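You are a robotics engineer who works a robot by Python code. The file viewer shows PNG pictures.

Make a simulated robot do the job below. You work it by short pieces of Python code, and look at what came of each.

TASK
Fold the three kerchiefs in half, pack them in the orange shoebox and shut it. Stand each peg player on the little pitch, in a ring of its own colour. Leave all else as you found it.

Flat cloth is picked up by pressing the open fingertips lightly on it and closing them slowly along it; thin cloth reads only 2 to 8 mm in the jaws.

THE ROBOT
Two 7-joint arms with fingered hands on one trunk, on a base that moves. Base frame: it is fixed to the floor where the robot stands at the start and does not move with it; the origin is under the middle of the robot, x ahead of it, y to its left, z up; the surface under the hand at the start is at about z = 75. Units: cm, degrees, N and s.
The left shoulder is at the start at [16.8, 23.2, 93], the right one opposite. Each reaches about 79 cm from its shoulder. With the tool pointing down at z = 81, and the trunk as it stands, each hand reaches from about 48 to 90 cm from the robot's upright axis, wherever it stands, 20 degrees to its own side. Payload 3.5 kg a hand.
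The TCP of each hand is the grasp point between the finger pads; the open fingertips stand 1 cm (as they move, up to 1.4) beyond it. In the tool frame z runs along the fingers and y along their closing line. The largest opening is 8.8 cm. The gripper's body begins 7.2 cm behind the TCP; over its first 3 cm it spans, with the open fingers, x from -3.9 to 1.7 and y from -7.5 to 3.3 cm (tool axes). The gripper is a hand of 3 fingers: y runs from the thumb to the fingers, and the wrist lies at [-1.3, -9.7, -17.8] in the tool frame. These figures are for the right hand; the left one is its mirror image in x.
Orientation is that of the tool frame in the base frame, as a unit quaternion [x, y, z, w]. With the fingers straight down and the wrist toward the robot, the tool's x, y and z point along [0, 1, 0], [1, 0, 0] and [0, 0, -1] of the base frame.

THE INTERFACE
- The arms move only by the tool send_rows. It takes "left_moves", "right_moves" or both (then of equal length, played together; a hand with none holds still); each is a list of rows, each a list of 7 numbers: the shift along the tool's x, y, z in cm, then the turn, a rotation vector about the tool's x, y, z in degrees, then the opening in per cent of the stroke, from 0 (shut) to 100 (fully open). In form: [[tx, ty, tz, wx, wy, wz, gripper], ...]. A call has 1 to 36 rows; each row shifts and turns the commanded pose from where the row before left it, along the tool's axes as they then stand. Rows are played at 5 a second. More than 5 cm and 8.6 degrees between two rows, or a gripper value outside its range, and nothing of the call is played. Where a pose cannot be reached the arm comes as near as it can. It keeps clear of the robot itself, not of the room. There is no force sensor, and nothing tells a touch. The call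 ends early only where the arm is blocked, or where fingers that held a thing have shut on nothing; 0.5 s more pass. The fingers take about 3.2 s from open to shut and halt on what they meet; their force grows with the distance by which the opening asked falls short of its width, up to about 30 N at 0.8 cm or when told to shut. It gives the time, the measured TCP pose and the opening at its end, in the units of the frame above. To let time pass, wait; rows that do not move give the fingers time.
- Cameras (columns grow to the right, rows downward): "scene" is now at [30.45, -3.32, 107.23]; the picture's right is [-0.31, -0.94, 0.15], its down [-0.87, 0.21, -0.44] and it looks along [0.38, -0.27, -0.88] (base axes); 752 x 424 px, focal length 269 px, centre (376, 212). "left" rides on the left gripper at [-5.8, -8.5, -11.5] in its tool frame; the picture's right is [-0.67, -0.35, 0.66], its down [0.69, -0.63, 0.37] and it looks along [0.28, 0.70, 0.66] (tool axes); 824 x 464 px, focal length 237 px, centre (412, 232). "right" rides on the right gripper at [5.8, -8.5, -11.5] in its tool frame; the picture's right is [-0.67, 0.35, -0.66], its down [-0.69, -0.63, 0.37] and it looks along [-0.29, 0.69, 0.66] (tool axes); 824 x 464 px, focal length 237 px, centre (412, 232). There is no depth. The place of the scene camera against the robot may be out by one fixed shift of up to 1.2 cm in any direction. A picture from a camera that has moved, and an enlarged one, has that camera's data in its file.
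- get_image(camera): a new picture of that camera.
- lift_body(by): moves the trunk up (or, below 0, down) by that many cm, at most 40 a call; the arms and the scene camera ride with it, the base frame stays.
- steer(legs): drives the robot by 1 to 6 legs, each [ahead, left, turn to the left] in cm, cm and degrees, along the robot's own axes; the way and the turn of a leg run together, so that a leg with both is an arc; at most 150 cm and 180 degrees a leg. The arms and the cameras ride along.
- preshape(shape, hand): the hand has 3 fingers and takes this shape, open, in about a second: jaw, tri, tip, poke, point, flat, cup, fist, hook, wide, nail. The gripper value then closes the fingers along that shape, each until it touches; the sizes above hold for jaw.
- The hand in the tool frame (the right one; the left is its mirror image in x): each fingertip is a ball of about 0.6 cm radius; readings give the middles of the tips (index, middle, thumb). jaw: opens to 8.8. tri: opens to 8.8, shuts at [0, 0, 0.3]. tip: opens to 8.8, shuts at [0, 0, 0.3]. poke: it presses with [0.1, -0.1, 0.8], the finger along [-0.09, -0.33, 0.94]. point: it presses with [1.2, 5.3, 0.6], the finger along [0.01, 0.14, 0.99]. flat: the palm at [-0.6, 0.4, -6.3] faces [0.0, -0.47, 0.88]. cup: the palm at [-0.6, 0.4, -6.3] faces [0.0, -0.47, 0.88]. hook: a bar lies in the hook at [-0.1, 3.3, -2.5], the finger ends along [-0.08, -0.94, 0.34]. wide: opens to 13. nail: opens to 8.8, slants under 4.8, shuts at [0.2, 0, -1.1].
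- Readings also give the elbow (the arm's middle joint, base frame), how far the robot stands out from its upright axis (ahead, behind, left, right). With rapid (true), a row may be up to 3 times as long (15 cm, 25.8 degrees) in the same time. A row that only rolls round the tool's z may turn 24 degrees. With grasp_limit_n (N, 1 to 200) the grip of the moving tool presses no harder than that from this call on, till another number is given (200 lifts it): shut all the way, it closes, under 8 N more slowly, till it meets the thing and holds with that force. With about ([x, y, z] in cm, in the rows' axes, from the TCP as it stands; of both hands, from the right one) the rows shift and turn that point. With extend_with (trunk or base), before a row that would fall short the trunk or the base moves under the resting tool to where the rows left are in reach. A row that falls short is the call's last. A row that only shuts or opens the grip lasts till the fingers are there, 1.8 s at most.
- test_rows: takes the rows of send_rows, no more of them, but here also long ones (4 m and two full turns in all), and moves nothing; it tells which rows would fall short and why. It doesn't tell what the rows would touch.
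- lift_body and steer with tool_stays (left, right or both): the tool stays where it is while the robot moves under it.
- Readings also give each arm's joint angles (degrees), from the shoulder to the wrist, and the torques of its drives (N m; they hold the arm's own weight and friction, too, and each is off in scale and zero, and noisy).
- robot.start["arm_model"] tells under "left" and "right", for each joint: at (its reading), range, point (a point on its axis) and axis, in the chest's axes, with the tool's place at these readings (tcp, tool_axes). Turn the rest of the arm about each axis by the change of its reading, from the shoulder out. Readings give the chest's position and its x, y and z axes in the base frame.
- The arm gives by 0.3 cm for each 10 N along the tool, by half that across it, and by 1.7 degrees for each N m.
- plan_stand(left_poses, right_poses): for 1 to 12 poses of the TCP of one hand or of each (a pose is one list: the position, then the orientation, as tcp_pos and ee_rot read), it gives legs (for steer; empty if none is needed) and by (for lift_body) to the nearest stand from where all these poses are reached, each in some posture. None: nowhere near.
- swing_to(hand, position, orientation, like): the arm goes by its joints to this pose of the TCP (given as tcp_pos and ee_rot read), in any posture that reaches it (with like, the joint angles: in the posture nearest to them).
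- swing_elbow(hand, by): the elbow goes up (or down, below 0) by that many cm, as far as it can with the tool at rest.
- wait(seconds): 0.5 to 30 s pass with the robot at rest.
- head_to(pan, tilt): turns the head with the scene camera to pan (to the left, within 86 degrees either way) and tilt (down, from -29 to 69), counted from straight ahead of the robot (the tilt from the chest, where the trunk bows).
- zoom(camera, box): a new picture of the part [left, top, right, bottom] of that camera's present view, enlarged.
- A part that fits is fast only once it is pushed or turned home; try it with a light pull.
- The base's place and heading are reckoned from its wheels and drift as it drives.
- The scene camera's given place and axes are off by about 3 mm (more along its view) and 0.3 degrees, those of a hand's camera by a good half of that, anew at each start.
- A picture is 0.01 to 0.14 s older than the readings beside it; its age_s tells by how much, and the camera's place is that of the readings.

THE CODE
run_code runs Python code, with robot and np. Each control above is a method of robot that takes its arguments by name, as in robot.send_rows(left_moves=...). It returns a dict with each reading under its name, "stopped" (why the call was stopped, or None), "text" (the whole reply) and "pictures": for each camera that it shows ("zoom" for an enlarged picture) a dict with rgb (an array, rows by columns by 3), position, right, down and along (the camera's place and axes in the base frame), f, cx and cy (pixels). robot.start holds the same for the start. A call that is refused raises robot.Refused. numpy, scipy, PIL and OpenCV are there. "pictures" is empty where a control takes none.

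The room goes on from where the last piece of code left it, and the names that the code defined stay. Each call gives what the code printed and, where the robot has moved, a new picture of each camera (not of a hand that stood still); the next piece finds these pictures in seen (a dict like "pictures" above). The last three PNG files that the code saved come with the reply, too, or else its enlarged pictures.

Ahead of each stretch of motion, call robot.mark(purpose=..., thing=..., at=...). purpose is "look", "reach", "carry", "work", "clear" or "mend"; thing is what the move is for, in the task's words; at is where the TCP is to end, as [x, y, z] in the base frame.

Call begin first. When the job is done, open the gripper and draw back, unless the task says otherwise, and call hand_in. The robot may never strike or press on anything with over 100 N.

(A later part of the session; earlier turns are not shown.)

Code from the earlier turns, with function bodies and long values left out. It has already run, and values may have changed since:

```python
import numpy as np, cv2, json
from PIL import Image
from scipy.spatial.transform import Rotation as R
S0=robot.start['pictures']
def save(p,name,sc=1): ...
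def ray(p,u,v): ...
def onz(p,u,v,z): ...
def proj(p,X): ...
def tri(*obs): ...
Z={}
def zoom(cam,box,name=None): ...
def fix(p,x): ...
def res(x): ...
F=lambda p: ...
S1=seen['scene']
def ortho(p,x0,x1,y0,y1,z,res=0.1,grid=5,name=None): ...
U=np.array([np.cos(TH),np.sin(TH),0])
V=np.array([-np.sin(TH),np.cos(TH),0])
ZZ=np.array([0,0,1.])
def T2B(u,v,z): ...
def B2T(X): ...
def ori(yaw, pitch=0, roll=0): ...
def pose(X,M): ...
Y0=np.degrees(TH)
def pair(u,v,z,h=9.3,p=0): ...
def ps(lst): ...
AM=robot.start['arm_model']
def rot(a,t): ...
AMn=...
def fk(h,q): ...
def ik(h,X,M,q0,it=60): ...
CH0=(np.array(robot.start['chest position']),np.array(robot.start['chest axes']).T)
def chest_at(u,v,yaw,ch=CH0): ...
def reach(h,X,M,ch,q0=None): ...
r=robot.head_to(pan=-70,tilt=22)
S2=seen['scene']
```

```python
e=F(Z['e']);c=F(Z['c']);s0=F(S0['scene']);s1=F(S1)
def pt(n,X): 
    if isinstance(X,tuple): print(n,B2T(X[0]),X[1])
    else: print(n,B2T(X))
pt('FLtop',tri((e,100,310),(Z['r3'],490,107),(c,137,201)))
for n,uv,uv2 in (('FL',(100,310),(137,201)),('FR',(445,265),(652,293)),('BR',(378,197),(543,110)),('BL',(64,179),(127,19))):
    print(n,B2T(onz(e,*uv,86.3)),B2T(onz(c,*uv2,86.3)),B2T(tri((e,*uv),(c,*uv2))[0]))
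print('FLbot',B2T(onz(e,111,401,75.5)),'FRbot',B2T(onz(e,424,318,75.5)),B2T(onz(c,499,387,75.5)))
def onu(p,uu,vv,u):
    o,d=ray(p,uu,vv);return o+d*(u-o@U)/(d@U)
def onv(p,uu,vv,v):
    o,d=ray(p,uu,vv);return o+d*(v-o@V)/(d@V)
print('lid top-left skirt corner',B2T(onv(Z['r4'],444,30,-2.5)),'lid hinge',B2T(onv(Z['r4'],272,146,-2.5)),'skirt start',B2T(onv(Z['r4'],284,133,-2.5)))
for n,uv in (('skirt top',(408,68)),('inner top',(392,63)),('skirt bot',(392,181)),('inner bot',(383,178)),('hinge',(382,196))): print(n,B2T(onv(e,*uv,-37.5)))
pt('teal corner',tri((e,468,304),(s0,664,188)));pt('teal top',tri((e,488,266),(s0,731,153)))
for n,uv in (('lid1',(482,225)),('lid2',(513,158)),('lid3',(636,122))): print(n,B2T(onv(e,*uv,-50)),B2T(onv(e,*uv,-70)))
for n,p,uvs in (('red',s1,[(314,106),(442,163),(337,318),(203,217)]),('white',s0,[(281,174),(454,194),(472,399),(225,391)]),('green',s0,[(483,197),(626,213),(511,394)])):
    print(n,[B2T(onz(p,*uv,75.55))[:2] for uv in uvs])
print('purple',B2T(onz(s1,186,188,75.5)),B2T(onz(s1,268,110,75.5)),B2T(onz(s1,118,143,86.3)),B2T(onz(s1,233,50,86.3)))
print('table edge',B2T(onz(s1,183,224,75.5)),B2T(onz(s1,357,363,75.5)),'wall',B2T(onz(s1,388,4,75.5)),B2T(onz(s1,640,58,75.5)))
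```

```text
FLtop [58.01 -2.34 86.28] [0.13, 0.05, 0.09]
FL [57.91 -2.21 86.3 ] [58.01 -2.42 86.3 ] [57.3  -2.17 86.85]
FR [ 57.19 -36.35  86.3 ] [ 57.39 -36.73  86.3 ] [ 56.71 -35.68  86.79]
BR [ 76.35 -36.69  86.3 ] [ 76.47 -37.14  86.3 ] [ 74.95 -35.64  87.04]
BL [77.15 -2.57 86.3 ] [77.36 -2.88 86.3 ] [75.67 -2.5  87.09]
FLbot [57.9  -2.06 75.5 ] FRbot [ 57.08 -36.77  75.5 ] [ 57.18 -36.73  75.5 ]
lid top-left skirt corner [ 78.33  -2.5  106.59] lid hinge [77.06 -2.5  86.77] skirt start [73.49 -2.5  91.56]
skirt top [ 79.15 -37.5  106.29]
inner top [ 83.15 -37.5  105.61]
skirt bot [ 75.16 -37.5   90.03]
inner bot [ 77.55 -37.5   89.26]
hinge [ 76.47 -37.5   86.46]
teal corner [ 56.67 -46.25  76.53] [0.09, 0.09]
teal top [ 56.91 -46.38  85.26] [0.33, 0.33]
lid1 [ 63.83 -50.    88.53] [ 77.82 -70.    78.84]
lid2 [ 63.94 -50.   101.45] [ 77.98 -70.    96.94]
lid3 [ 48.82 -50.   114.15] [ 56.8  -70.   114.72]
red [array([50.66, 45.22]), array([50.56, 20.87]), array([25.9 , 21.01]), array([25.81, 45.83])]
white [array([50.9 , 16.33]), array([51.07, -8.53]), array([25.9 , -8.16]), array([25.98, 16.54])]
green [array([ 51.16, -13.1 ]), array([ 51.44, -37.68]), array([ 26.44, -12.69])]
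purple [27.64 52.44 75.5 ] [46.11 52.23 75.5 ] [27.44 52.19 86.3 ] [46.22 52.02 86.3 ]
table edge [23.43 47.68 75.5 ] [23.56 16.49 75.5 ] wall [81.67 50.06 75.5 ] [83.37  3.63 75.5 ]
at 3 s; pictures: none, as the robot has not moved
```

```python
from scipy.interpolate import PchipInterpolator, CubicSpline
from scipy.spatial.transform import Slerp
LAST=r
CMD={}
def sync(r,hands=('left','right'),grip=False):
    for h in hands:
        g=CMD[h][2] if h in CMD and not grip else 100.
        CMD[h]=[np.array(r[h+'_tcp_pos'],float),R.from_quat(r[h+'_ee_rot']).as_matrix(),g]
sync(LAST)
def rows_from(h,traj):
    X,M,g=CMD[h];out=[]
    for X2,M2,g2 in traj:
        out.append([*map(float,M.T@(X2-X)),*map(float,np.degrees(R.from_matrix(M.T@M2).as_rotvec())),float(np.clip(g2,0,100))]);X,M=X2,M2
    return out
def make(wps,step=3.5,astep=6.5,n=None,ease=True):
    # wps: {hand:[(X,M,g),...]} with the same count for each hand -> smooth, evenly paced trajectories
    W={h:[tuple(CMD[h])]+[(np.array(a,float),b,c) for a,b,c in w] for h,w in wps.items()}
    k=len(next(iter(W.values())))
    d=[max(max(np.linalg.norm(w[i+1][0]-w[i][0])/step,np.degrees(R.from_matrix(w[i][1].T@w[i+1][1]).magnitude())/astep,abs(w[i+1][2]-w[i][2])/7,1e-3) for w in W.values()) for i in range(k-1)]
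    s=np.r_[0,np.cumsum(d)]
    N=n or int(np.ceil(s[-1]+(2 if ease else 0)))
    while True:
        v=np.ones(N)
        if ease and N>=4: v[0]=v[-1]=0.35;v[1]=v[-2]=0.75
        t=np.minimum(np.cumsum(v)/v.sum()*s[-1],s[-1])
        T={}
        for h,w in W.items():
            P=PchipInterpolator(s,np.array([a[0] for a in w]))(t);Ms=Slerp(s,R.from_matrix(np.array([a[1] for a in w])))(t).as_matrix();G=np.interp(t,s,[a[2] for a in w])
            T[h]=list(zip(P,Ms,G))
        if all(np.linalg.norm(x[:3])<4.9 and np.linalg.norm(x[3:6])<8.4 for h in T for x in rows_from(h,T[h])): return T
        N+=1
def test(T):
    r=robot.test_rows(**{h+'_moves':rows_from(h,t) for h,t in T.items()});print(r['text']);return r
def show(r,hands=('left','right')):
    print('t',r['time_s'],'stopped',r['stopped'])
    for h in hands:
        X=np.array(r[h+'_tcp_pos']);M=R.from_quat(r[h+'_ee_rot']).as_matrix()
        print(h,'T',B2T(X),'err',X-CMD[h][0],'ang',np.degrees(R.from_matrix(M@CMD[h][1].T).as_rotvec()).round(1),'w',r[h+'_grip_width'],'tips',r[h+'_fingertips'],'\n   q',r[h+'_joint angles'],'tau',r[h+'_joint torques'],'elbowT',B2T(r[h+'_elbow']))
def play(T,quiet=False,**kw):
    global LAST
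    N=len(next(iter(T.values())))
    for i in range(0,N,36):
        r=robot.send_rows(**{h+'_moves':rows_from(h,t[i:i+36]) for h,t in T.items()},**kw);LAST=r
        for h,t in T.items(): CMD[h]=list(t[i:i+36][-1])
        if r['stopped']:
            print('STOPPED',r['text']);show(r,T.keys());sync(r,T.keys());raise RuntimeError('stopped')
    if not quiet: show(r,T.keys())
    return r
def cat(*Ts): return {h:sum((T[h] for T in Ts),[]) for h in Ts[0]}
MD=ori(Y0)
T=make({'left':[(T2B(38.25,42.6,82),MD,60)],'right':[(T2B(40,5,91),ori(-12),75),(T2B(38.25,24.0,82),MD,60)][1:]})
print(len(T['left']));test(T)
T2=make({'left':[(T2B(38.25,42.6,82),MD,60),(T2B(38.25,42.6,76.3),MD,60),(T2B(38.25,42.6,90),MD,60),(T2B(48,42.6,78),MD,60)],'right':[(T2B(38.25,24.0,82),MD,60),(T2B(38.25,24.0,76.3),MD,60),(T2B(38.25,24.0,90),MD,60),(T2B(48,24.0,78),MD,60)]},step=4.5)
print(len(T2['left']));test(T2);
```

```text
14
right hand would fall short: row 8, 9, 10, 11, 12, 13, 14 (row 8: the arm would meet the robot's body; short by 3.0 cm and 2.0 degrees; another posture of the arm reaches the last pose; with extend_with the robot looks for a place from which the rows are in reach)
left fingertips at the last pose, as now bent (base frame): [[55.0, 24.6, 81.9], [55.6, 25.8, 81.8], [45.9, 28.5, 82.0]]
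right fingertips at the last pose, as now bent (base frame): [[48.8, 8.0, 81.9], [48.4, 6.7, 81.8], [39.4, 11.0, 82.0]]
26
right hand would fall short: row 5, 6, 7, 8, 9, 10, 11, 12, 13, 14, 15, 16 (row 5: the arm would meet the robot's body; short by 0.4 cm and 0.0 degrees; another posture of the arm reaches the last pose; with extend_with the robot looks for a place from which the rows are in reach)
left fingertips at the last pose, as now bent (base frame): [[64.1, 21.2, 78.0], [64.7, 22.5, 77.9], [55.0, 25.1, 78.1]]
right fingertips at the last pose, as now bent (base frame): [[58.0, 4.6, 77.9], [57.6, 3.3, 77.8], [48.5, 7.6, 78.0]]
at 3 s; pictures: scene
```

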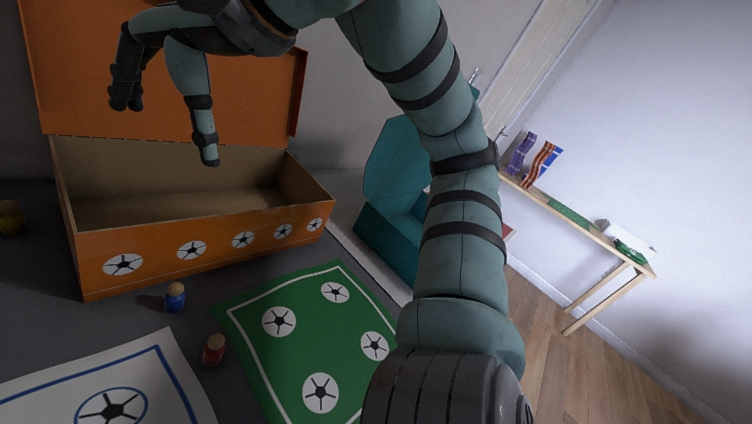

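```python
robot.mark(purpose='reach',thing='red kerchief',at=[44.0,19.1,93.0])
r=robot.head_to(pan=12,tilt=30)
r=robot.steer(legs=[[-10,4,0]]);LAST=r;sync(r);print(r['text'])
```

```text
time_s: 7.1
left_tcp_pos: [44.05, 19.31, 92.92]
left_ee_rot: [0.706, 0.708, -0.001, -0.001]
left_grip_width: 8.76
left_shape: jaw
left_fingertips: [[-0.52, 4.88, 0.25], [0.93, 5.02, 0.28], [-0.04, -4.99, 0.11]]
left_joint angles: [120.7, 74.5, -54.2, 122.7, 124.0, -121.4, 116.3]
left_joint torques: [10.0, 2.59, 5.07, -1.96, -0.27, -0.09, 0.11]
left_elbow: [27.8, 47.2, 102.0]
right_tcp_pos: [39.06, -22.92, 99.14]
right_ee_rot: [0.706, 0.708, 0.0, 0.0]
right_grip_width: 8.76
right_shape: jaw
right_fingertips: [[0.52, 4.89, 0.16], [-0.95, 4.96, 0.33], [0.02, -4.95, 0.14]]
right_joint angles: [157.2, 102.7, -86.4, 124.0, -115.9, 109.7, -161.2]
right_joint torques: [6.23, -4.91, 5.09, -2.36, -0.27, -0.19, -0.06]
right_elbow: [14.0, -45.7, 105.3]
trunk travel left (down, up): [-3.5, 42.0]
robot x, y, heading: [-10.12, 4.33, 0.3]
stands out: [60.0, 25.0, 50.0, 57.0]
chest position: [0.92, 4.12, 92.76]
chest axes: [[0.8934, 0.001, -0.4492], [-0.0009, 1.0, 0.0005], [0.4492, -0.0001, 0.8934]]
head pan, tilt: [12.0, 29.9]
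at 7 s; pictures: scene, right, left
```

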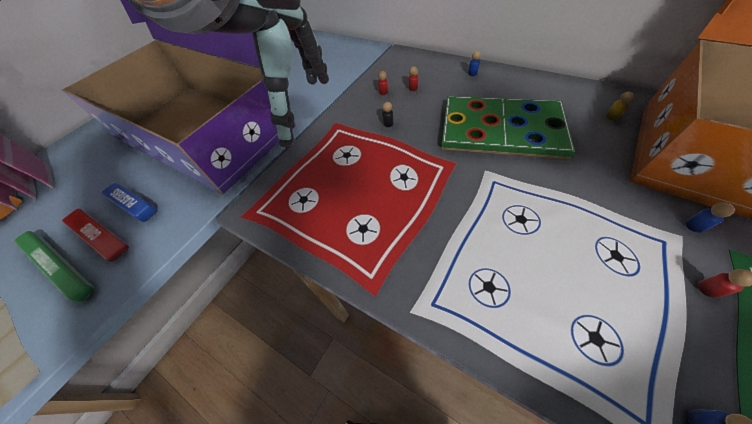

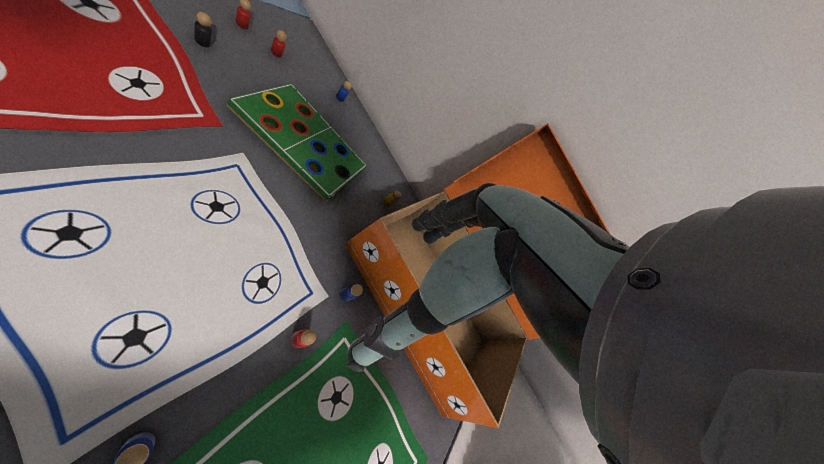

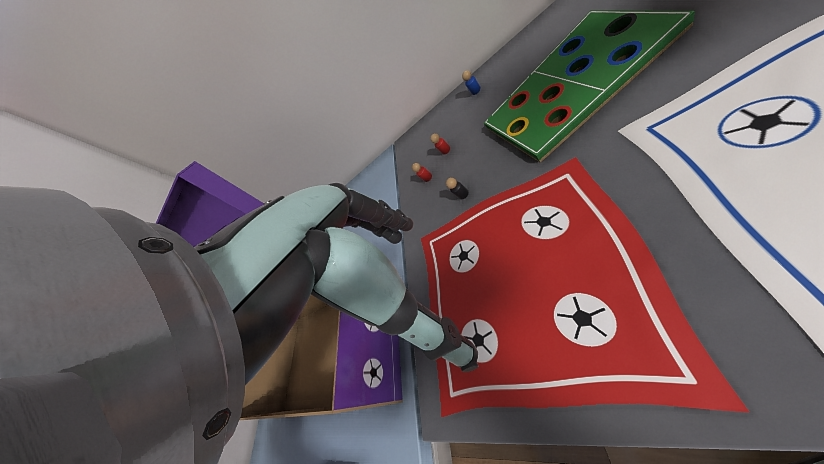

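```python
def orthoT(p,u0,u1,v0,v1,z,res=0.05,grid=2,name=None,marks=()):
    us=np.arange(u1,u0,-res);vs=np.arange(v1,v0,-res)
    A,B=np.meshgrid(us,vs,indexing='ij')
    P=A[...,None]*U+B[...,None]*V+z*ZZ
    uv=proj(p,P).astype(np.float32)
    uv[((P-np.array(p['position']))@np.array(p['along']))<=0]=-10
    im=cv2.remap(np.asarray(p['rgb']).astype(np.uint8),uv[...,0]-0.5,uv[...,1]-0.5,cv2.INTER_CUBIC)
    if grid:
        ov=im.copy()
        for x in np.arange(np.ceil(u0/grid)*grid,u1,grid):
            i=int(round((u1-x)/res));cv2.line(ov,(0,i),(im.shape[1],i),(255,255,0),1)
            for t in (im,ov):cv2.putText(t,f'{x:g}',(2,i-2),0,0.4,(0,255,255),1)
        for y in np.arange(np.ceil(v0/grid)*grid,v1,grid):
            j=int(round((v1-y)/res));cv2.line(ov,(j,0),(j,im.shape[0]),(255,255,0),1)
            for t in (im,ov):cv2.putText(t,f'{y:g}',(j+2,12),0,0.4,(0,255,255),1)
        im=cv2.addWeighted(im,0.75,ov,0.25,0)
    for m in marks: cv2.drawMarker(im,(int(round((v1-m[1])/res)),int(round((u1-m[0])/res))),(255,0,255),cv2.MARKER_CROSS,10,1)
    if name: Image.fromarray(im).save(name)
    return im
def side(ims,name): Image.fromarray(np.concatenate(ims,1)).save(name)
P1=dict(seen)
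zs=zoom('scene',[230,100,470,310],'g'); zl=zoom('left',[400,140,770,430],'h')
side([orthoT(F(zs),22,56,17,50,75.5),orthoT(zl,22,56,17,50,75.5)],'o.png')
T2=make({'left':[(T2B(38.25,42.6,82),MD,60),(T2B(38.25,42.6,76.3),MD,60),(T2B(38.25,42.6,90),MD,60),(T2B(48,42.6,78),MD,60)],'right':[(T2B(38.25,24.0,82),MD,60),(T2B(38.25,24.0,76.3),MD,60),(T2B(38.25,24.0,90),MD,60),(T2B(48,24.0,78),MD,60)]},step=4.5)
print(len(T2['left']));test(T2);
```

```text
24
every row is in reach
left fingertips at the last pose, as now bent (base frame): [[64.0, 21.2, 78.0], [64.6, 22.5, 77.9], [54.9, 25.1, 78.1]]
right fingertips at the last pose, as now bent (base frame): [[58.0, 4.7, 78.0], [57.6, 3.3, 77.9], [48.5, 7.6, 78.1]]
at 7 s; pictures: scene, zg.png, zh.png, o.png
```

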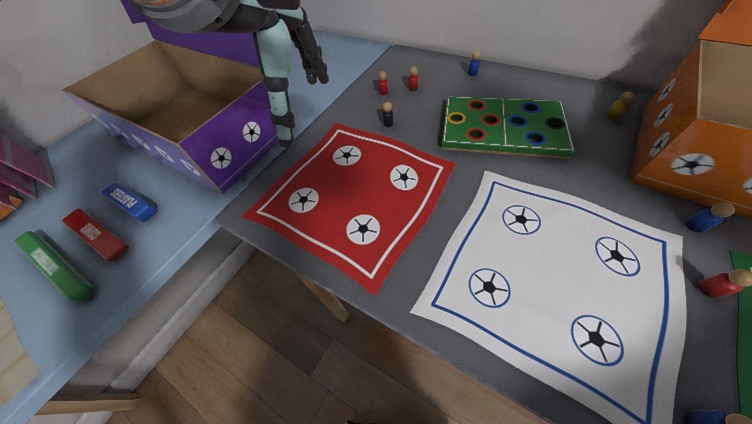

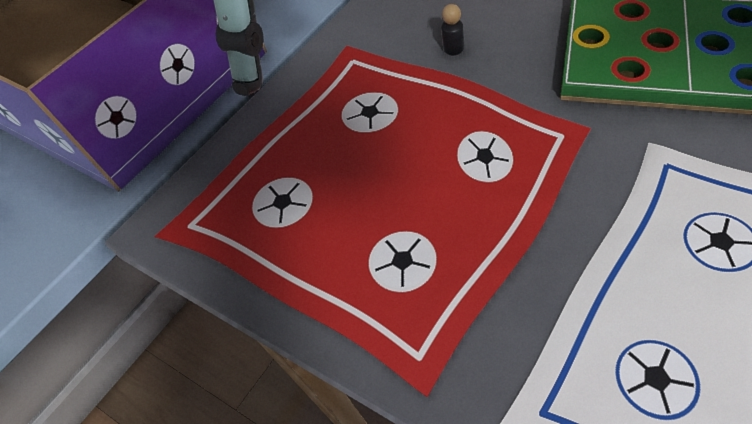

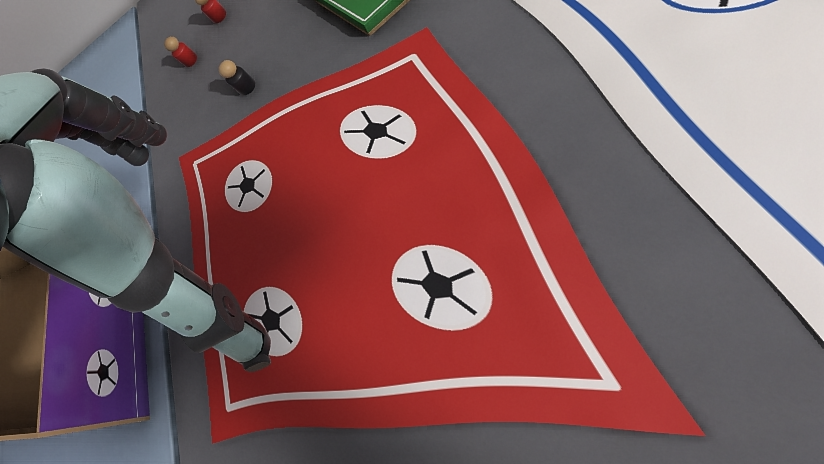

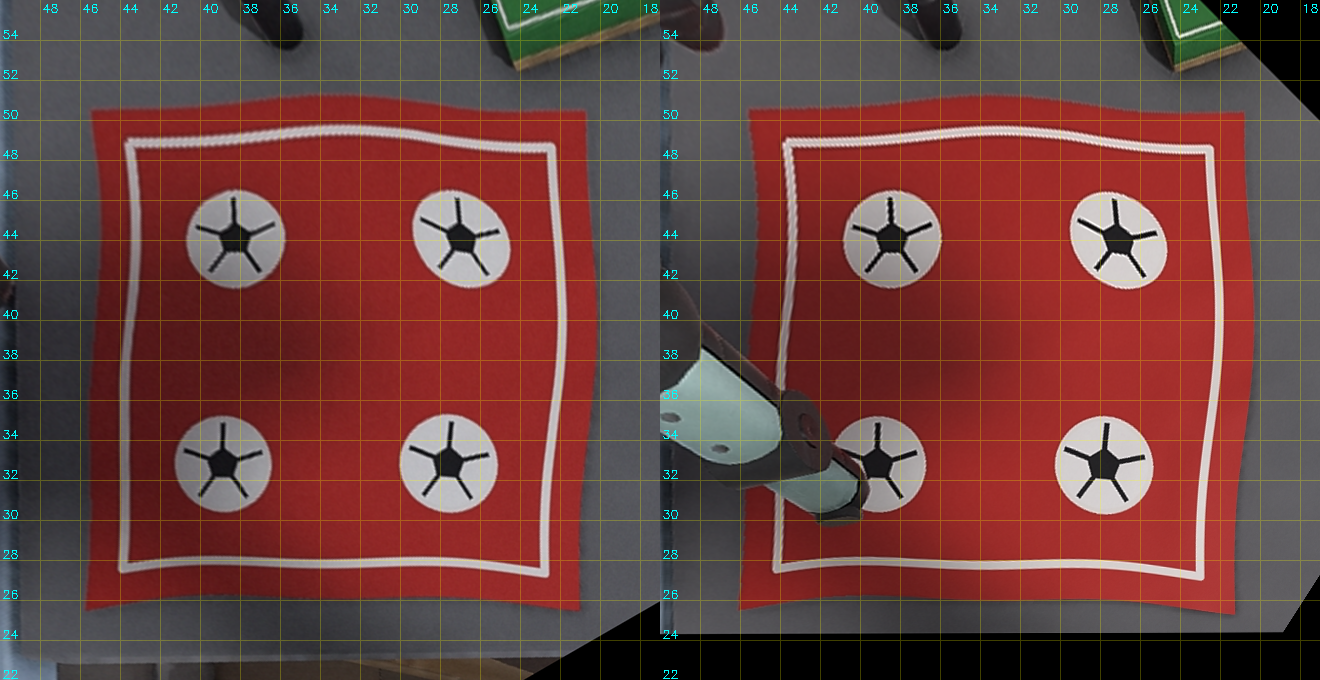

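```python
robot.mark(purpose='reach',thing='red kerchief',at=list(T2B(38.3,42.3,79.5)))
T=make({'left':[(T2B(37.5,41,86),MD,70),(T2B(38.3,42.3,79.5),MD,60)],'right':[(T2B(39,18,87),MD,70),(T2B(38.3,23.9,79.5),MD,60)]})
test(T);r=play(T)
```

```text
every row is in reach
left fingertips at the last pose, as now bent (base frame): [[54.9, 24.2, 79.5], [55.4, 25.5, 79.4], [45.7, 28.1, 79.6]]
right fingertips at the last pose, as now bent (base frame): [[48.8, 7.9, 79.5], [48.4, 6.6, 79.4], [39.4, 10.9, 79.6]]
t 11.1 stopped None
left T [38.13 42.31 79.77] err [-0.16  0.06  0.27] ang [-0.2  0.  -0.1] w 5.38 tips [[-0.47, 3.22, 0.29], [0.94, 3.28, 0.32], [0.0, -3.34, 0.29]] 
   q [79.1, 79.0, -35.0, 117.2, 97.6, -87.7, 62.7] tau [9.53, 6.35, 6.0, -0.31, -0.19, 0.24, 0.08] elbowT [ 4.01 57.47 90.9 ]
right T [38.13 23.89 79.73] err [-0.16  0.05  0.23] ang [-0.1 -0.1 -0.1] w 5.31 tips [[0.49, 3.23, 0.26], [-0.84, 3.29, 0.25], [0.08, -3.22, 0.28]] 
   q [138.4, 31.3, -91.5, 103.7, -138.6, 112.5, -95.4] tau [12.47, 3.86, 5.76, -1.72, -0.31, 0.01, -0.04] elbowT [ 38.21  -3.56 105.  ]
at 11 s; pictures: scene, right, left
```

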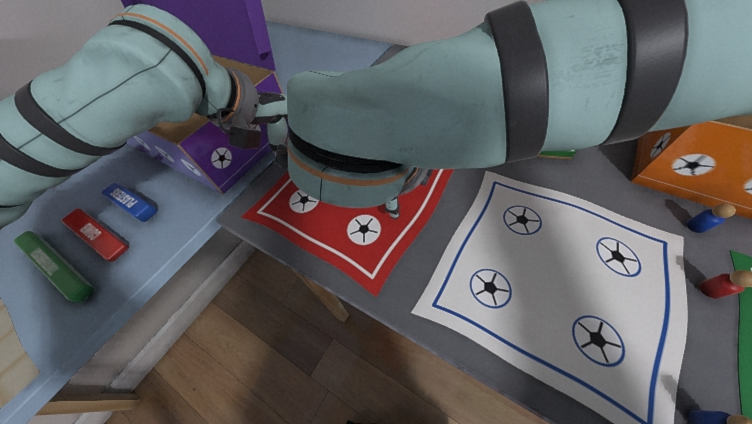

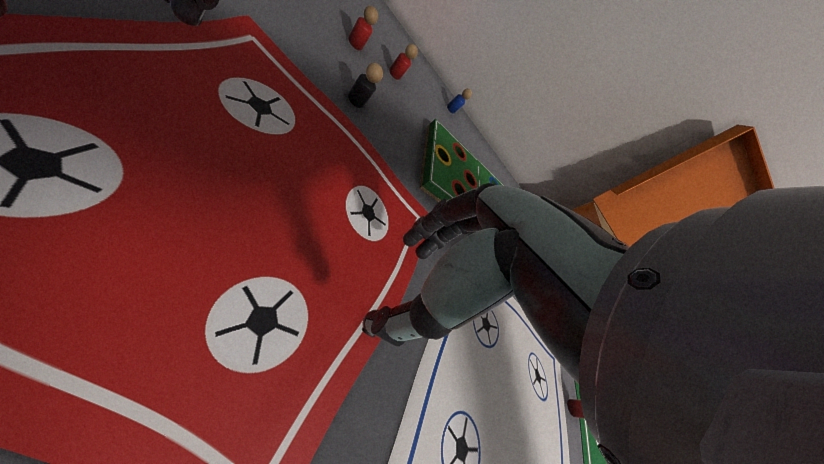

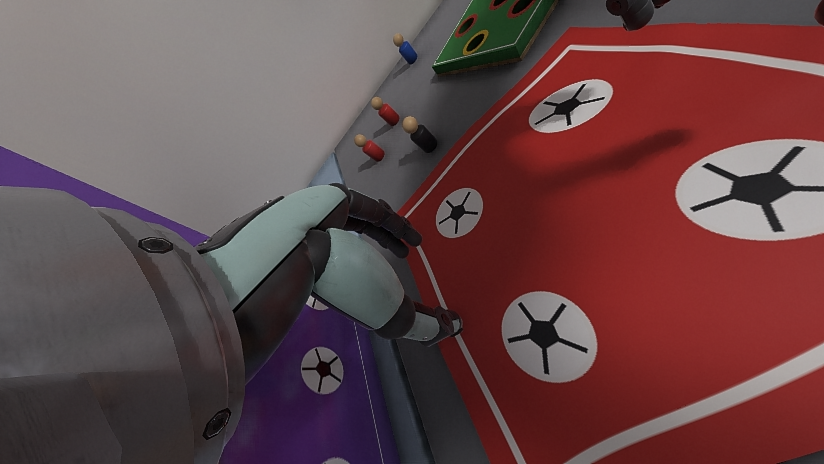

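```python
L=seen['left'];Rr=seen['right']
def darkc(p,u,v,z=75.5,rad=0.9):
    X=B2T(onz(p,u,v,z))
    for _ in range(2):
        im=orthoT(p,X[0]-2,X[0]+2,X[1]-2,X[1]+2,z,res=0.02,grid=0).astype(float).mean(2)
        m=(im<(np.percentile(im,85)+im.min())/2).astype(np.uint8)
        m=cv2.morphologyEx(m,cv2.MORPH_OPEN,cv2.getStructuringElement(cv2.MORPH_ELLIPSE,(25,25)))
        n,lab,st,ce=cv2.connectedComponentsWithStats(m);k=1+np.argmin(np.linalg.norm(ce[1:]-100,axis=1))
        X=np.array([X[0]+2-ce[k][1]*0.02,X[1]+2-ce[k][0]*0.02,z])
    return tuple(proj(p,T2B(*X)))
for a,b in (((457,212),(258,105)),((567,106),(367,212)),((543,334),(35,162)),((762,189),(262,320))):
    X,e=tri((L,*darkc(L,*a)),(Rr,*darkc(Rr,*b)));print(B2T(X),e)
for n,a,b in (('black',(411,124),(374,72)),('red2',(361,141),(371,14)),('red1',(377,104),(411,51)),('blue1',(398,39),(467,93))):
    X,e=tri((L,*a),(Rr,*b));print(n,X,B2T(X),e)
```

```text
[43.52 38.53 75.98] [0.02, 0.02]
[43.55 27.56 75.93] [0.04, 0.04]
[31.72 38.76 78.09] [0.51, 0.51]
[32.66 28.16 75.76] [0.01, 0.01]
black [61.8  15.44 80.03] [52.6  35.93 80.03] [0.07, 0.07]
red2 [71.18 17.98 80.02] [60.52 41.56 80.02] [0.16, 0.16]
red1 [73.25 12.29 79.83] [64.43 36.94 79.83] [0.12, 0.12]
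blue1 [77.95  1.36 80.23] [72.63 28.32 80.23] [0.1, 0.1]
at 11 s; pictures: none, as the robot has not moved
```

```python
VIEWS=[('s0',S0['left'],S0['right']),('p1',P1['left'],P1['right']),('p2',L,Rr)]
sync(LAST)
robot.mark(purpose='reach',thing='red kerchief',at=list(T2B(38.3,42.3,76.2)))
T=make({'left':[(T2B(38.3,42.3,76.2),MD,60)],'right':[(T2B(38.3,23.9,76.2),MD,60)]},step=0.9)
r=play(T)
```

```text
t 12.7 stopped None
left T [38.34 42.33 76.21] err [0.05 0.01 0.01] ang [-0.2  0.  -0.1] w 5.38 tips [[-0.47, 3.22, 0.29], [0.94, 3.28, 0.32], [0.0, -3.34, 0.29]] 
   q [74.4, 77.4, -35.8, 117.5, 91.3, -83.6, 61.7] tau [8.88, 6.84, 5.91, -0.32, -0.26, 0.33, 0.04] elbowT [ 3.7  57.45 89.1 ]
right T [38.34 23.89 76.17] err [ 0.04 -0.03 -0.03] ang [-0.1 -0.1  0.1] w 5.31 tips [[0.49, 3.23, 0.26], [-0.84, 3.29, 0.25], [0.08, -3.22, 0.28]] 
   q [134.2, 29.9, -93.0, 104.1, -142.5, 111.2, -92.4] tau [12.5, 3.4, 5.49, -1.19, -0.33, -0.01, 0.02] elbowT [ 38.86  -3.01 102.7 ]
at 13 s; pictures: scene, right, left
```

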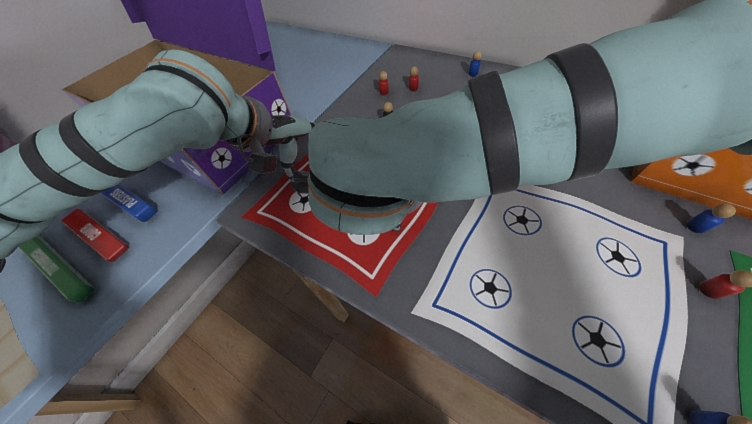

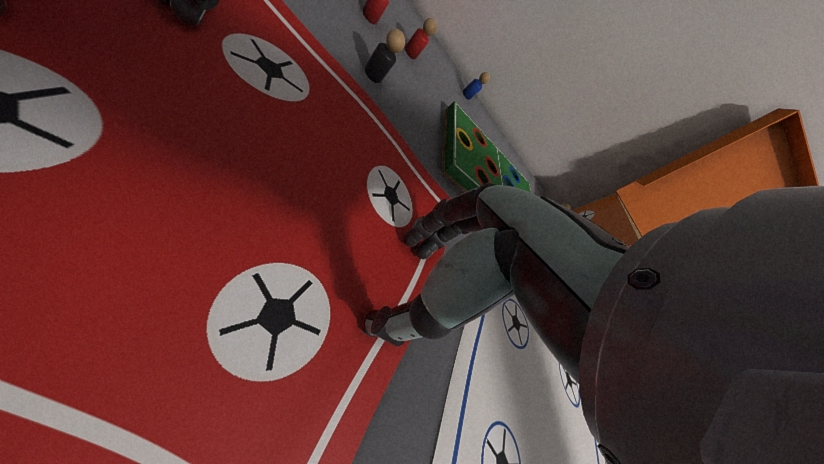

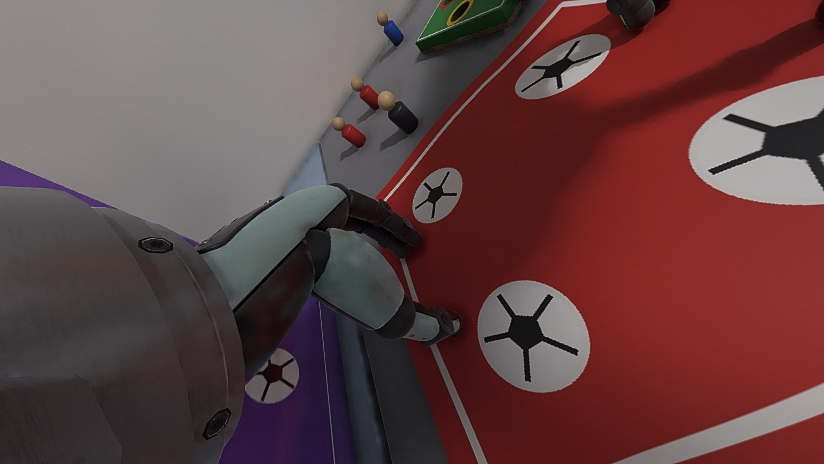

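```python
VIEWS.append(('p3',seen['left'],seen['right']))
T=make({'left':[(T2B(38.3,42.3,75.8),MD,60)],'right':[(T2B(38.3,23.9,75.8),MD,60)]},n=2,ease=False)
r=play(T)
```

```text
t 13.6 stopped None
left T [38.32 42.32 76.01] err [0.02 0.01 0.21] ang [-0.1 -0.1 -0.1] w 5.38 tips [[-0.47, 3.22, 0.29], [0.94, 3.28, 0.32], [0.0, -3.34, 0.29]] 
   q [73.9, 77.1, -35.8, 117.3, 90.6, -83.2, 61.4] tau [6.95, 6.23, 3.68, -0.2, 0.21, -0.2, 0.02] elbowT [ 3.7  57.45 88.9 ]
right T [38.33 23.87 76.1 ] err [ 0.02 -0.04  0.3 ] ang [-0.1 -0.3  0.1] w 5.31 tips [[0.49, 3.23, 0.26], [-0.84, 3.29, 0.25], [0.08, -3.22, 0.28]] 
   q [134.0, 29.7, -93.2, 103.9, -142.7, 111.0, -92.3] tau [9.75, 2.84, 3.24, -0.36, 0.65, 0.27, -0.14] elbowT [ 38.95  -2.97 102.6 ]
at 14 s; pictures: scene
```

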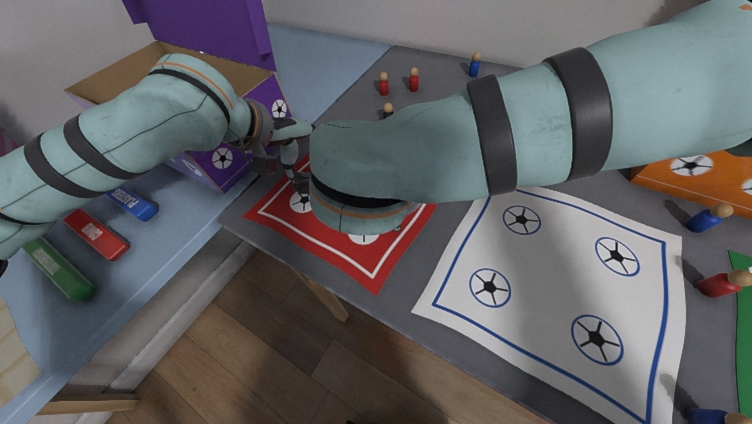

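```python
robot.mark(purpose='work',thing='red kerchief',at=list(T2B(38.3,42.3,76.0)))
def hold(gs,hands=('left','right'),dz=0):
    return {h:[(CMD[h][0]+ZZ*dz*min(1,(i+1)/2),CMD[h][1],g) for i,g in enumerate(gs)] for h in hands}
r=play(hold(list(range(55,-1,-5))+[0,0],dz=0.05))
zoom('left',[330,190,570,370],'gl');zoom('right',[270,190,510,370],'gr');
```

```text
t 19.8 stopped None
left T [38.26 42.33 75.93] err [-0.03  0.04  0.08] ang [ 0.2 -0.  -0.1] w 0.76 tips [[-0.41, 0.97, 0.24], [0.76, 0.85, 0.23], [-0.12, -0.46, 0.01]] 
   q [74.1, 77.1, -36.1, 117.6, 90.5, -83.7, 61.8] tau [8.0, 6.36, 4.86, -0.1, -0.13, 0.08, 0.06] elbowT [ 3.79 57.49 88.9 ]
right T [38.27 23.97 76.04] err [-0.    0.07  0.19] ang [-0.  -0.2  0.1] w 0.55 tips [[0.34, 0.74, 0.16], [-1.02, 0.77, 0.19], [-0.07, -0.37, 0.11]] 
   q [134.0, 29.6, -93.1, 103.9, -142.6, 111.0, -92.2] tau [10.99, 4.0, 3.88, -0.51, 0.26, 0.37, -0.15] elbowT [ 38.92  -2.88 102.5 ]
at 20 s; pictures: scene, right, left, zgl.png, zgr.png
```

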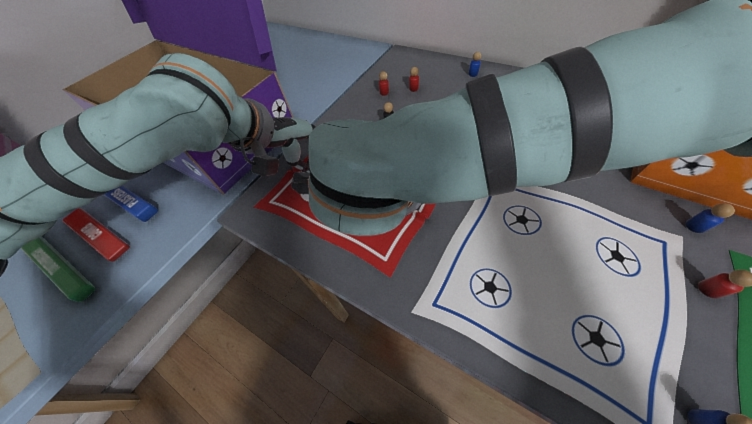

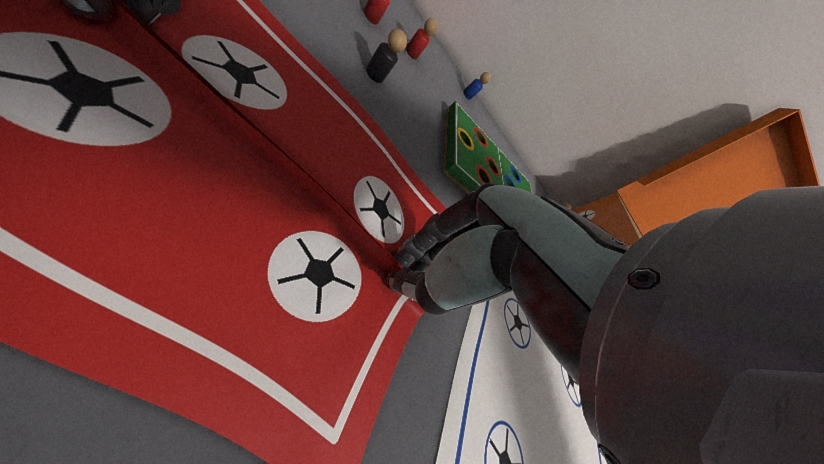

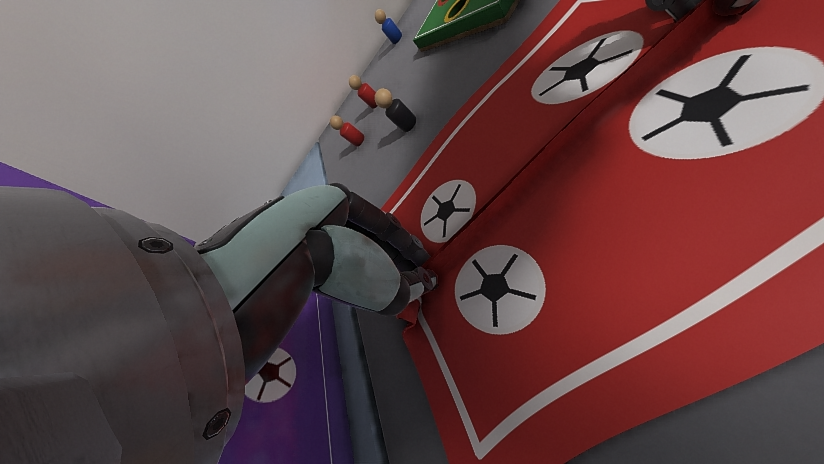

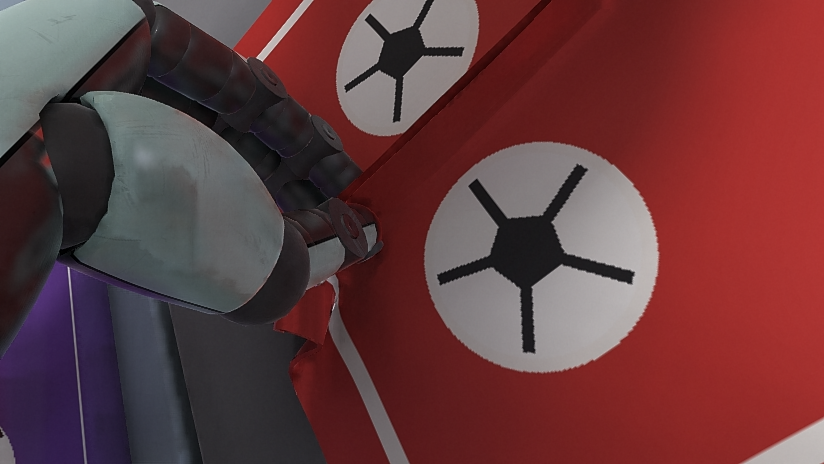

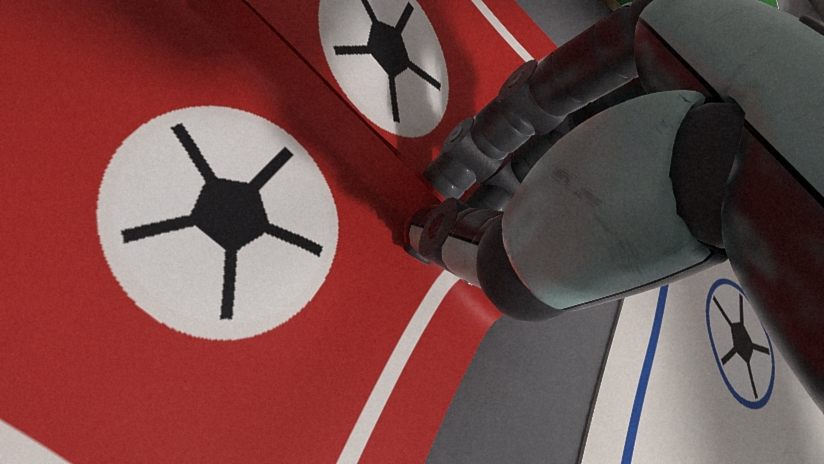

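```python
side([orthoT(seen['left'],22,56,17,50,75.3),orthoT(seen['right'],22,56,17,50,75.3)],'o.png')
```

```text
at 20 s; pictures: o.png
```

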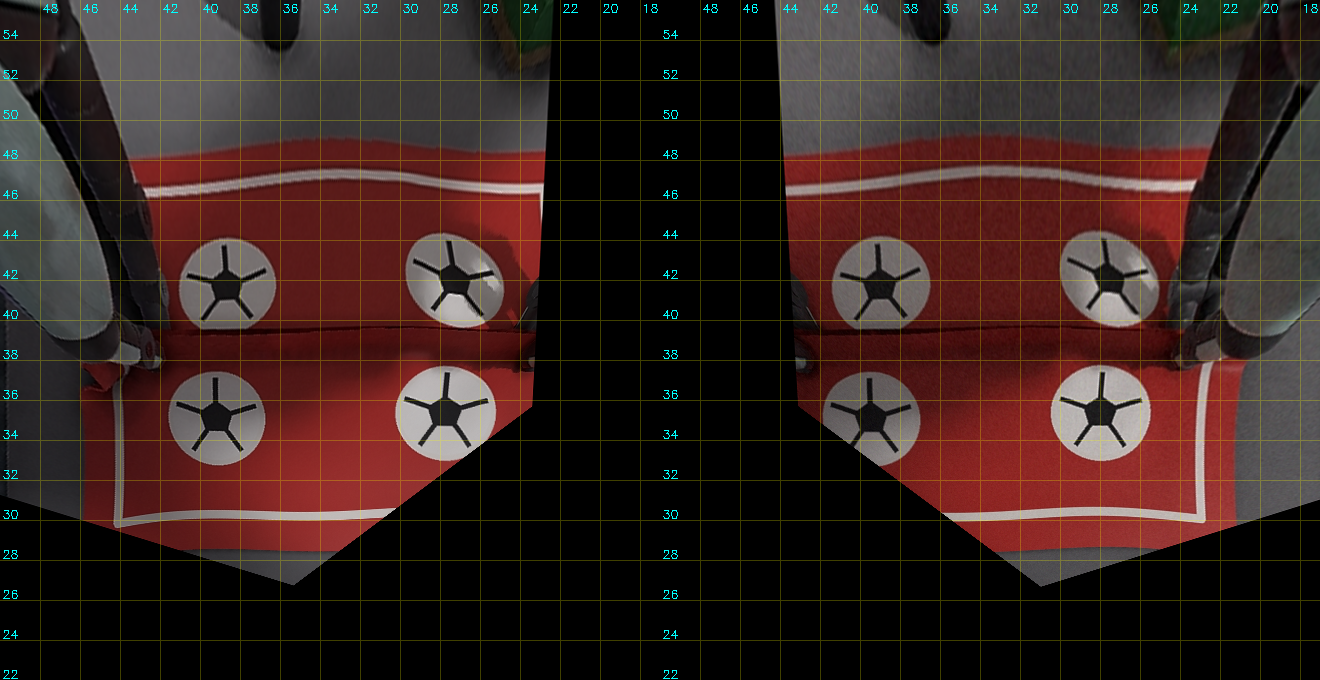

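```python
def two(pts,vc,h=9.2,M=None):
    # pts: (u,z,grip[,pitch]) for a pair of hands astride vc
    f=lambda s:[(T2B(p[0],vc+s*h,p[1]),(ori(Y0,p[3]) if len(p)>3 else MD),p[2]) for p in pts]
    return {'left':f(1),'right':f(-1)}
robot.mark(purpose='work',thing='red kerchief',at=list(T2B(36,42.3,87.5)))
T=make(two([(38,79,0),(36,87.5,0)],33.1),step=1.3)
rt=test(T)
if 'every row' in rt['text']: r=play(T)
```

```text
every row is in reach
left fingertips at the last pose, as now bent (base frame): [[49.1, 26.4, 87.2], [49.4, 27.6, 87.2], [48.0, 27.2, 87.4]]
right fingertips at the last pose, as now bent (base frame): [[42.9, 10.0, 87.3], [42.4, 8.7, 87.3], [41.7, 10.0, 87.4]]
t 23.1 stopped None
left T [36.   42.28 87.44] err [-0.01 -0.02 -0.06] ang [ 0.3  0.  -0.1] w 0.62 tips [[-0.53, 0.89, 0.27], [1.0, 0.68, 0.08], [-0.19, -0.46, 0.08]] 
   q [89.7, 84.2, -34.0, 117.2, 111.8, -96.1, 65.3] tau [8.62, 5.49, 5.61, -1.27, -0.28, 0.2, 0.05] elbowT [ 3.25 57.5  95.2 ]
right T [36.01 23.85 87.5 ] err [-0.01 -0.06  0.  ] ang [-0.1 -0.1 -0.1] w 0.06 tips [[0.55, 0.76, 0.27], [-1.07, 0.35, 0.09], [0.23, -0.18, 0.04]] 
   q [147.3, 33.0, -87.3, 101.7, -132.4, 118.4, -102.6] tau [11.49, 4.1, 5.38, -2.16, -0.29, 0.01, -0.03] elbowT [ 35.92  -4.3  109.6 ]
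at 23 s; pictures: scene, right, left
```

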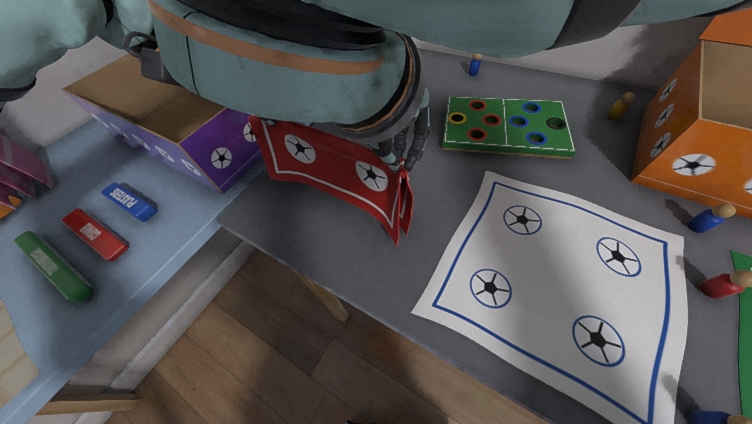

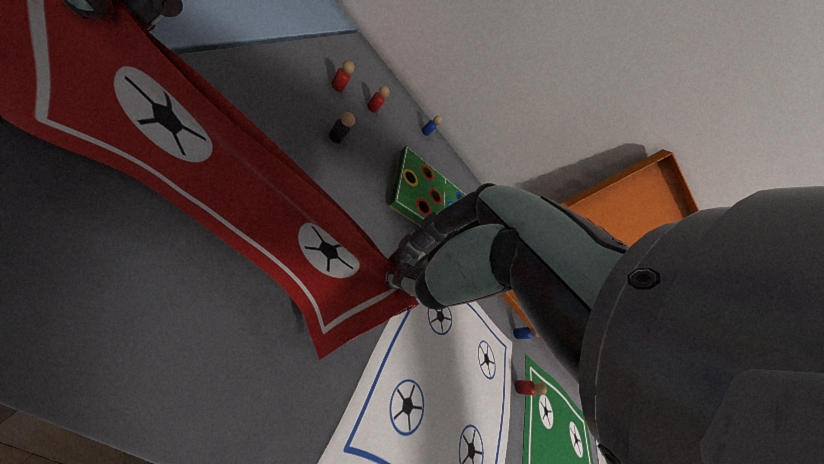

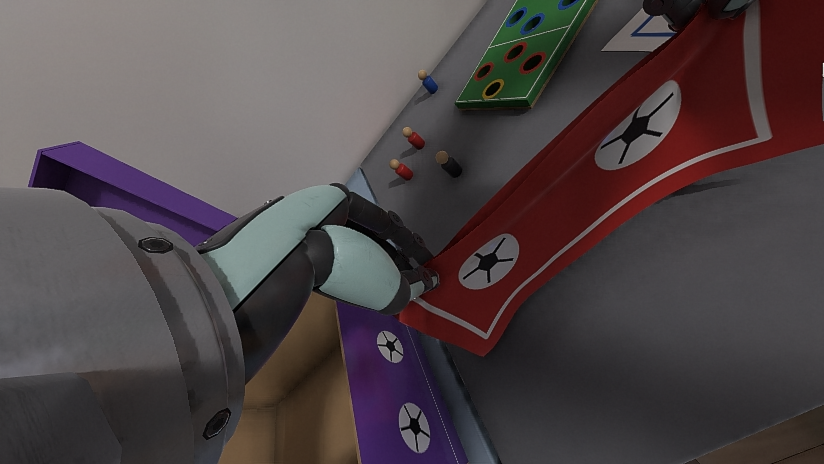

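```python
zoom('scene',[230,90,470,260],'g');zoom('right',[270,190,510,370],'gr');zoom('left',[330,190,570,370],'gl')
pt('near R corner',tri((F(seen['scene']),398,246),(seen['right'],319,359)))
```

```text
near R corner [32.07 21.77 76.77] [0.2, 0.2]
at 24 s; pictures: zg.png, zgr.png, zgl.png
```

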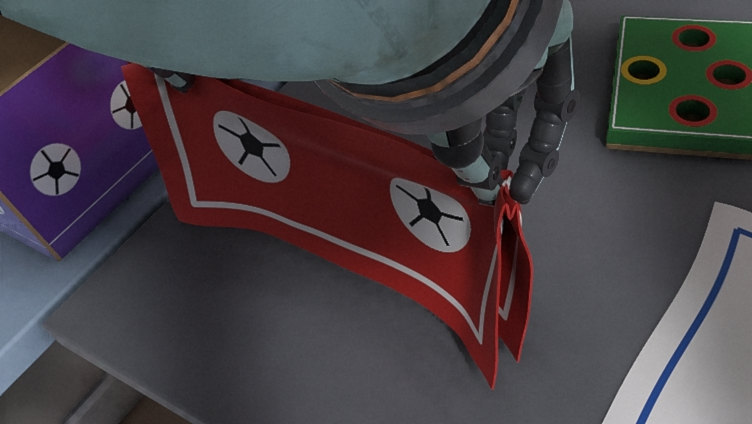

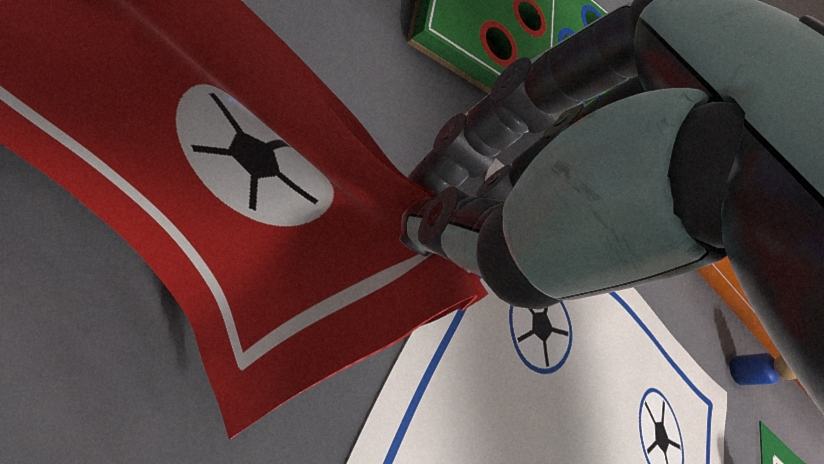

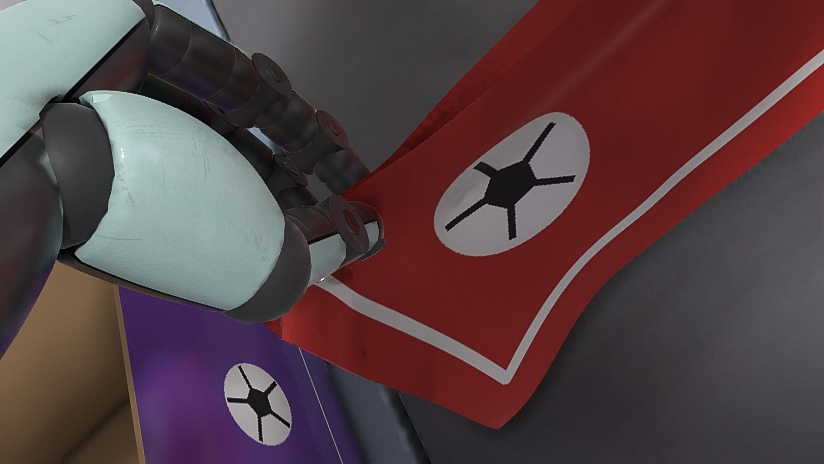

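```python
robot.mark(purpose='work',thing='red kerchief',at=list(T2B(47.8,42.3,76.6)))
T=make(two([(37.3,86.2,0),(40,85,0),(44,80.8,0),(47.8,76.6,0)],33.1),step=1.2)
rt=test(T)
if 'every row' in rt['text']: r=play(T)
zoom('scene',[230,90,470,260],'g');
```

```text
every row is in reach
left fingertips at the last pose, as now bent (base frame): [[60.2, 22.2, 76.4], [60.5, 23.7, 76.5], [59.1, 23.0, 76.5]]
right fingertips at the last pose, as now bent (base frame): [[54.1, 6.1, 76.3], [53.1, 4.8, 76.5], [53.0, 6.1, 76.5]]
t 27.5 stopped None
left T [47.82 42.26 76.53] err [ 0.   -0.05 -0.07] ang [ 0.3  0.  -0.1] w 0.59 tips [[-0.53, 0.89, 0.27], [1.01, 0.63, 0.12], [-0.19, -0.46, 0.08]] 
   q [86.3, 61.7, -41.4, 95.4, 88.9, -87.2, 54.0] tau [11.79, 7.03, 6.24, 0.97, -0.34, 0.24, 0.07] elbowT [12.07 53.83 87.4 ]
right T [47.83 23.89 76.61] err [ 0.03 -0.02  0.01] ang [-0.1  0.1 -0.1] w 0.06 tips [[0.55, 0.76, 0.27], [-1.07, 0.35, 0.09], [0.23, -0.18, 0.04]] 
   q [131.1, 34.6, -94.0, 91.6, -141.1, 102.2, -103.9] tau [13.94, 4.4, 5.68, -1.07, -0.36, 0.06, -0.02] elbowT [ 40.33  -5.55 101.4 ]
at 28 s; pictures: scene, right, left, zg.png
```

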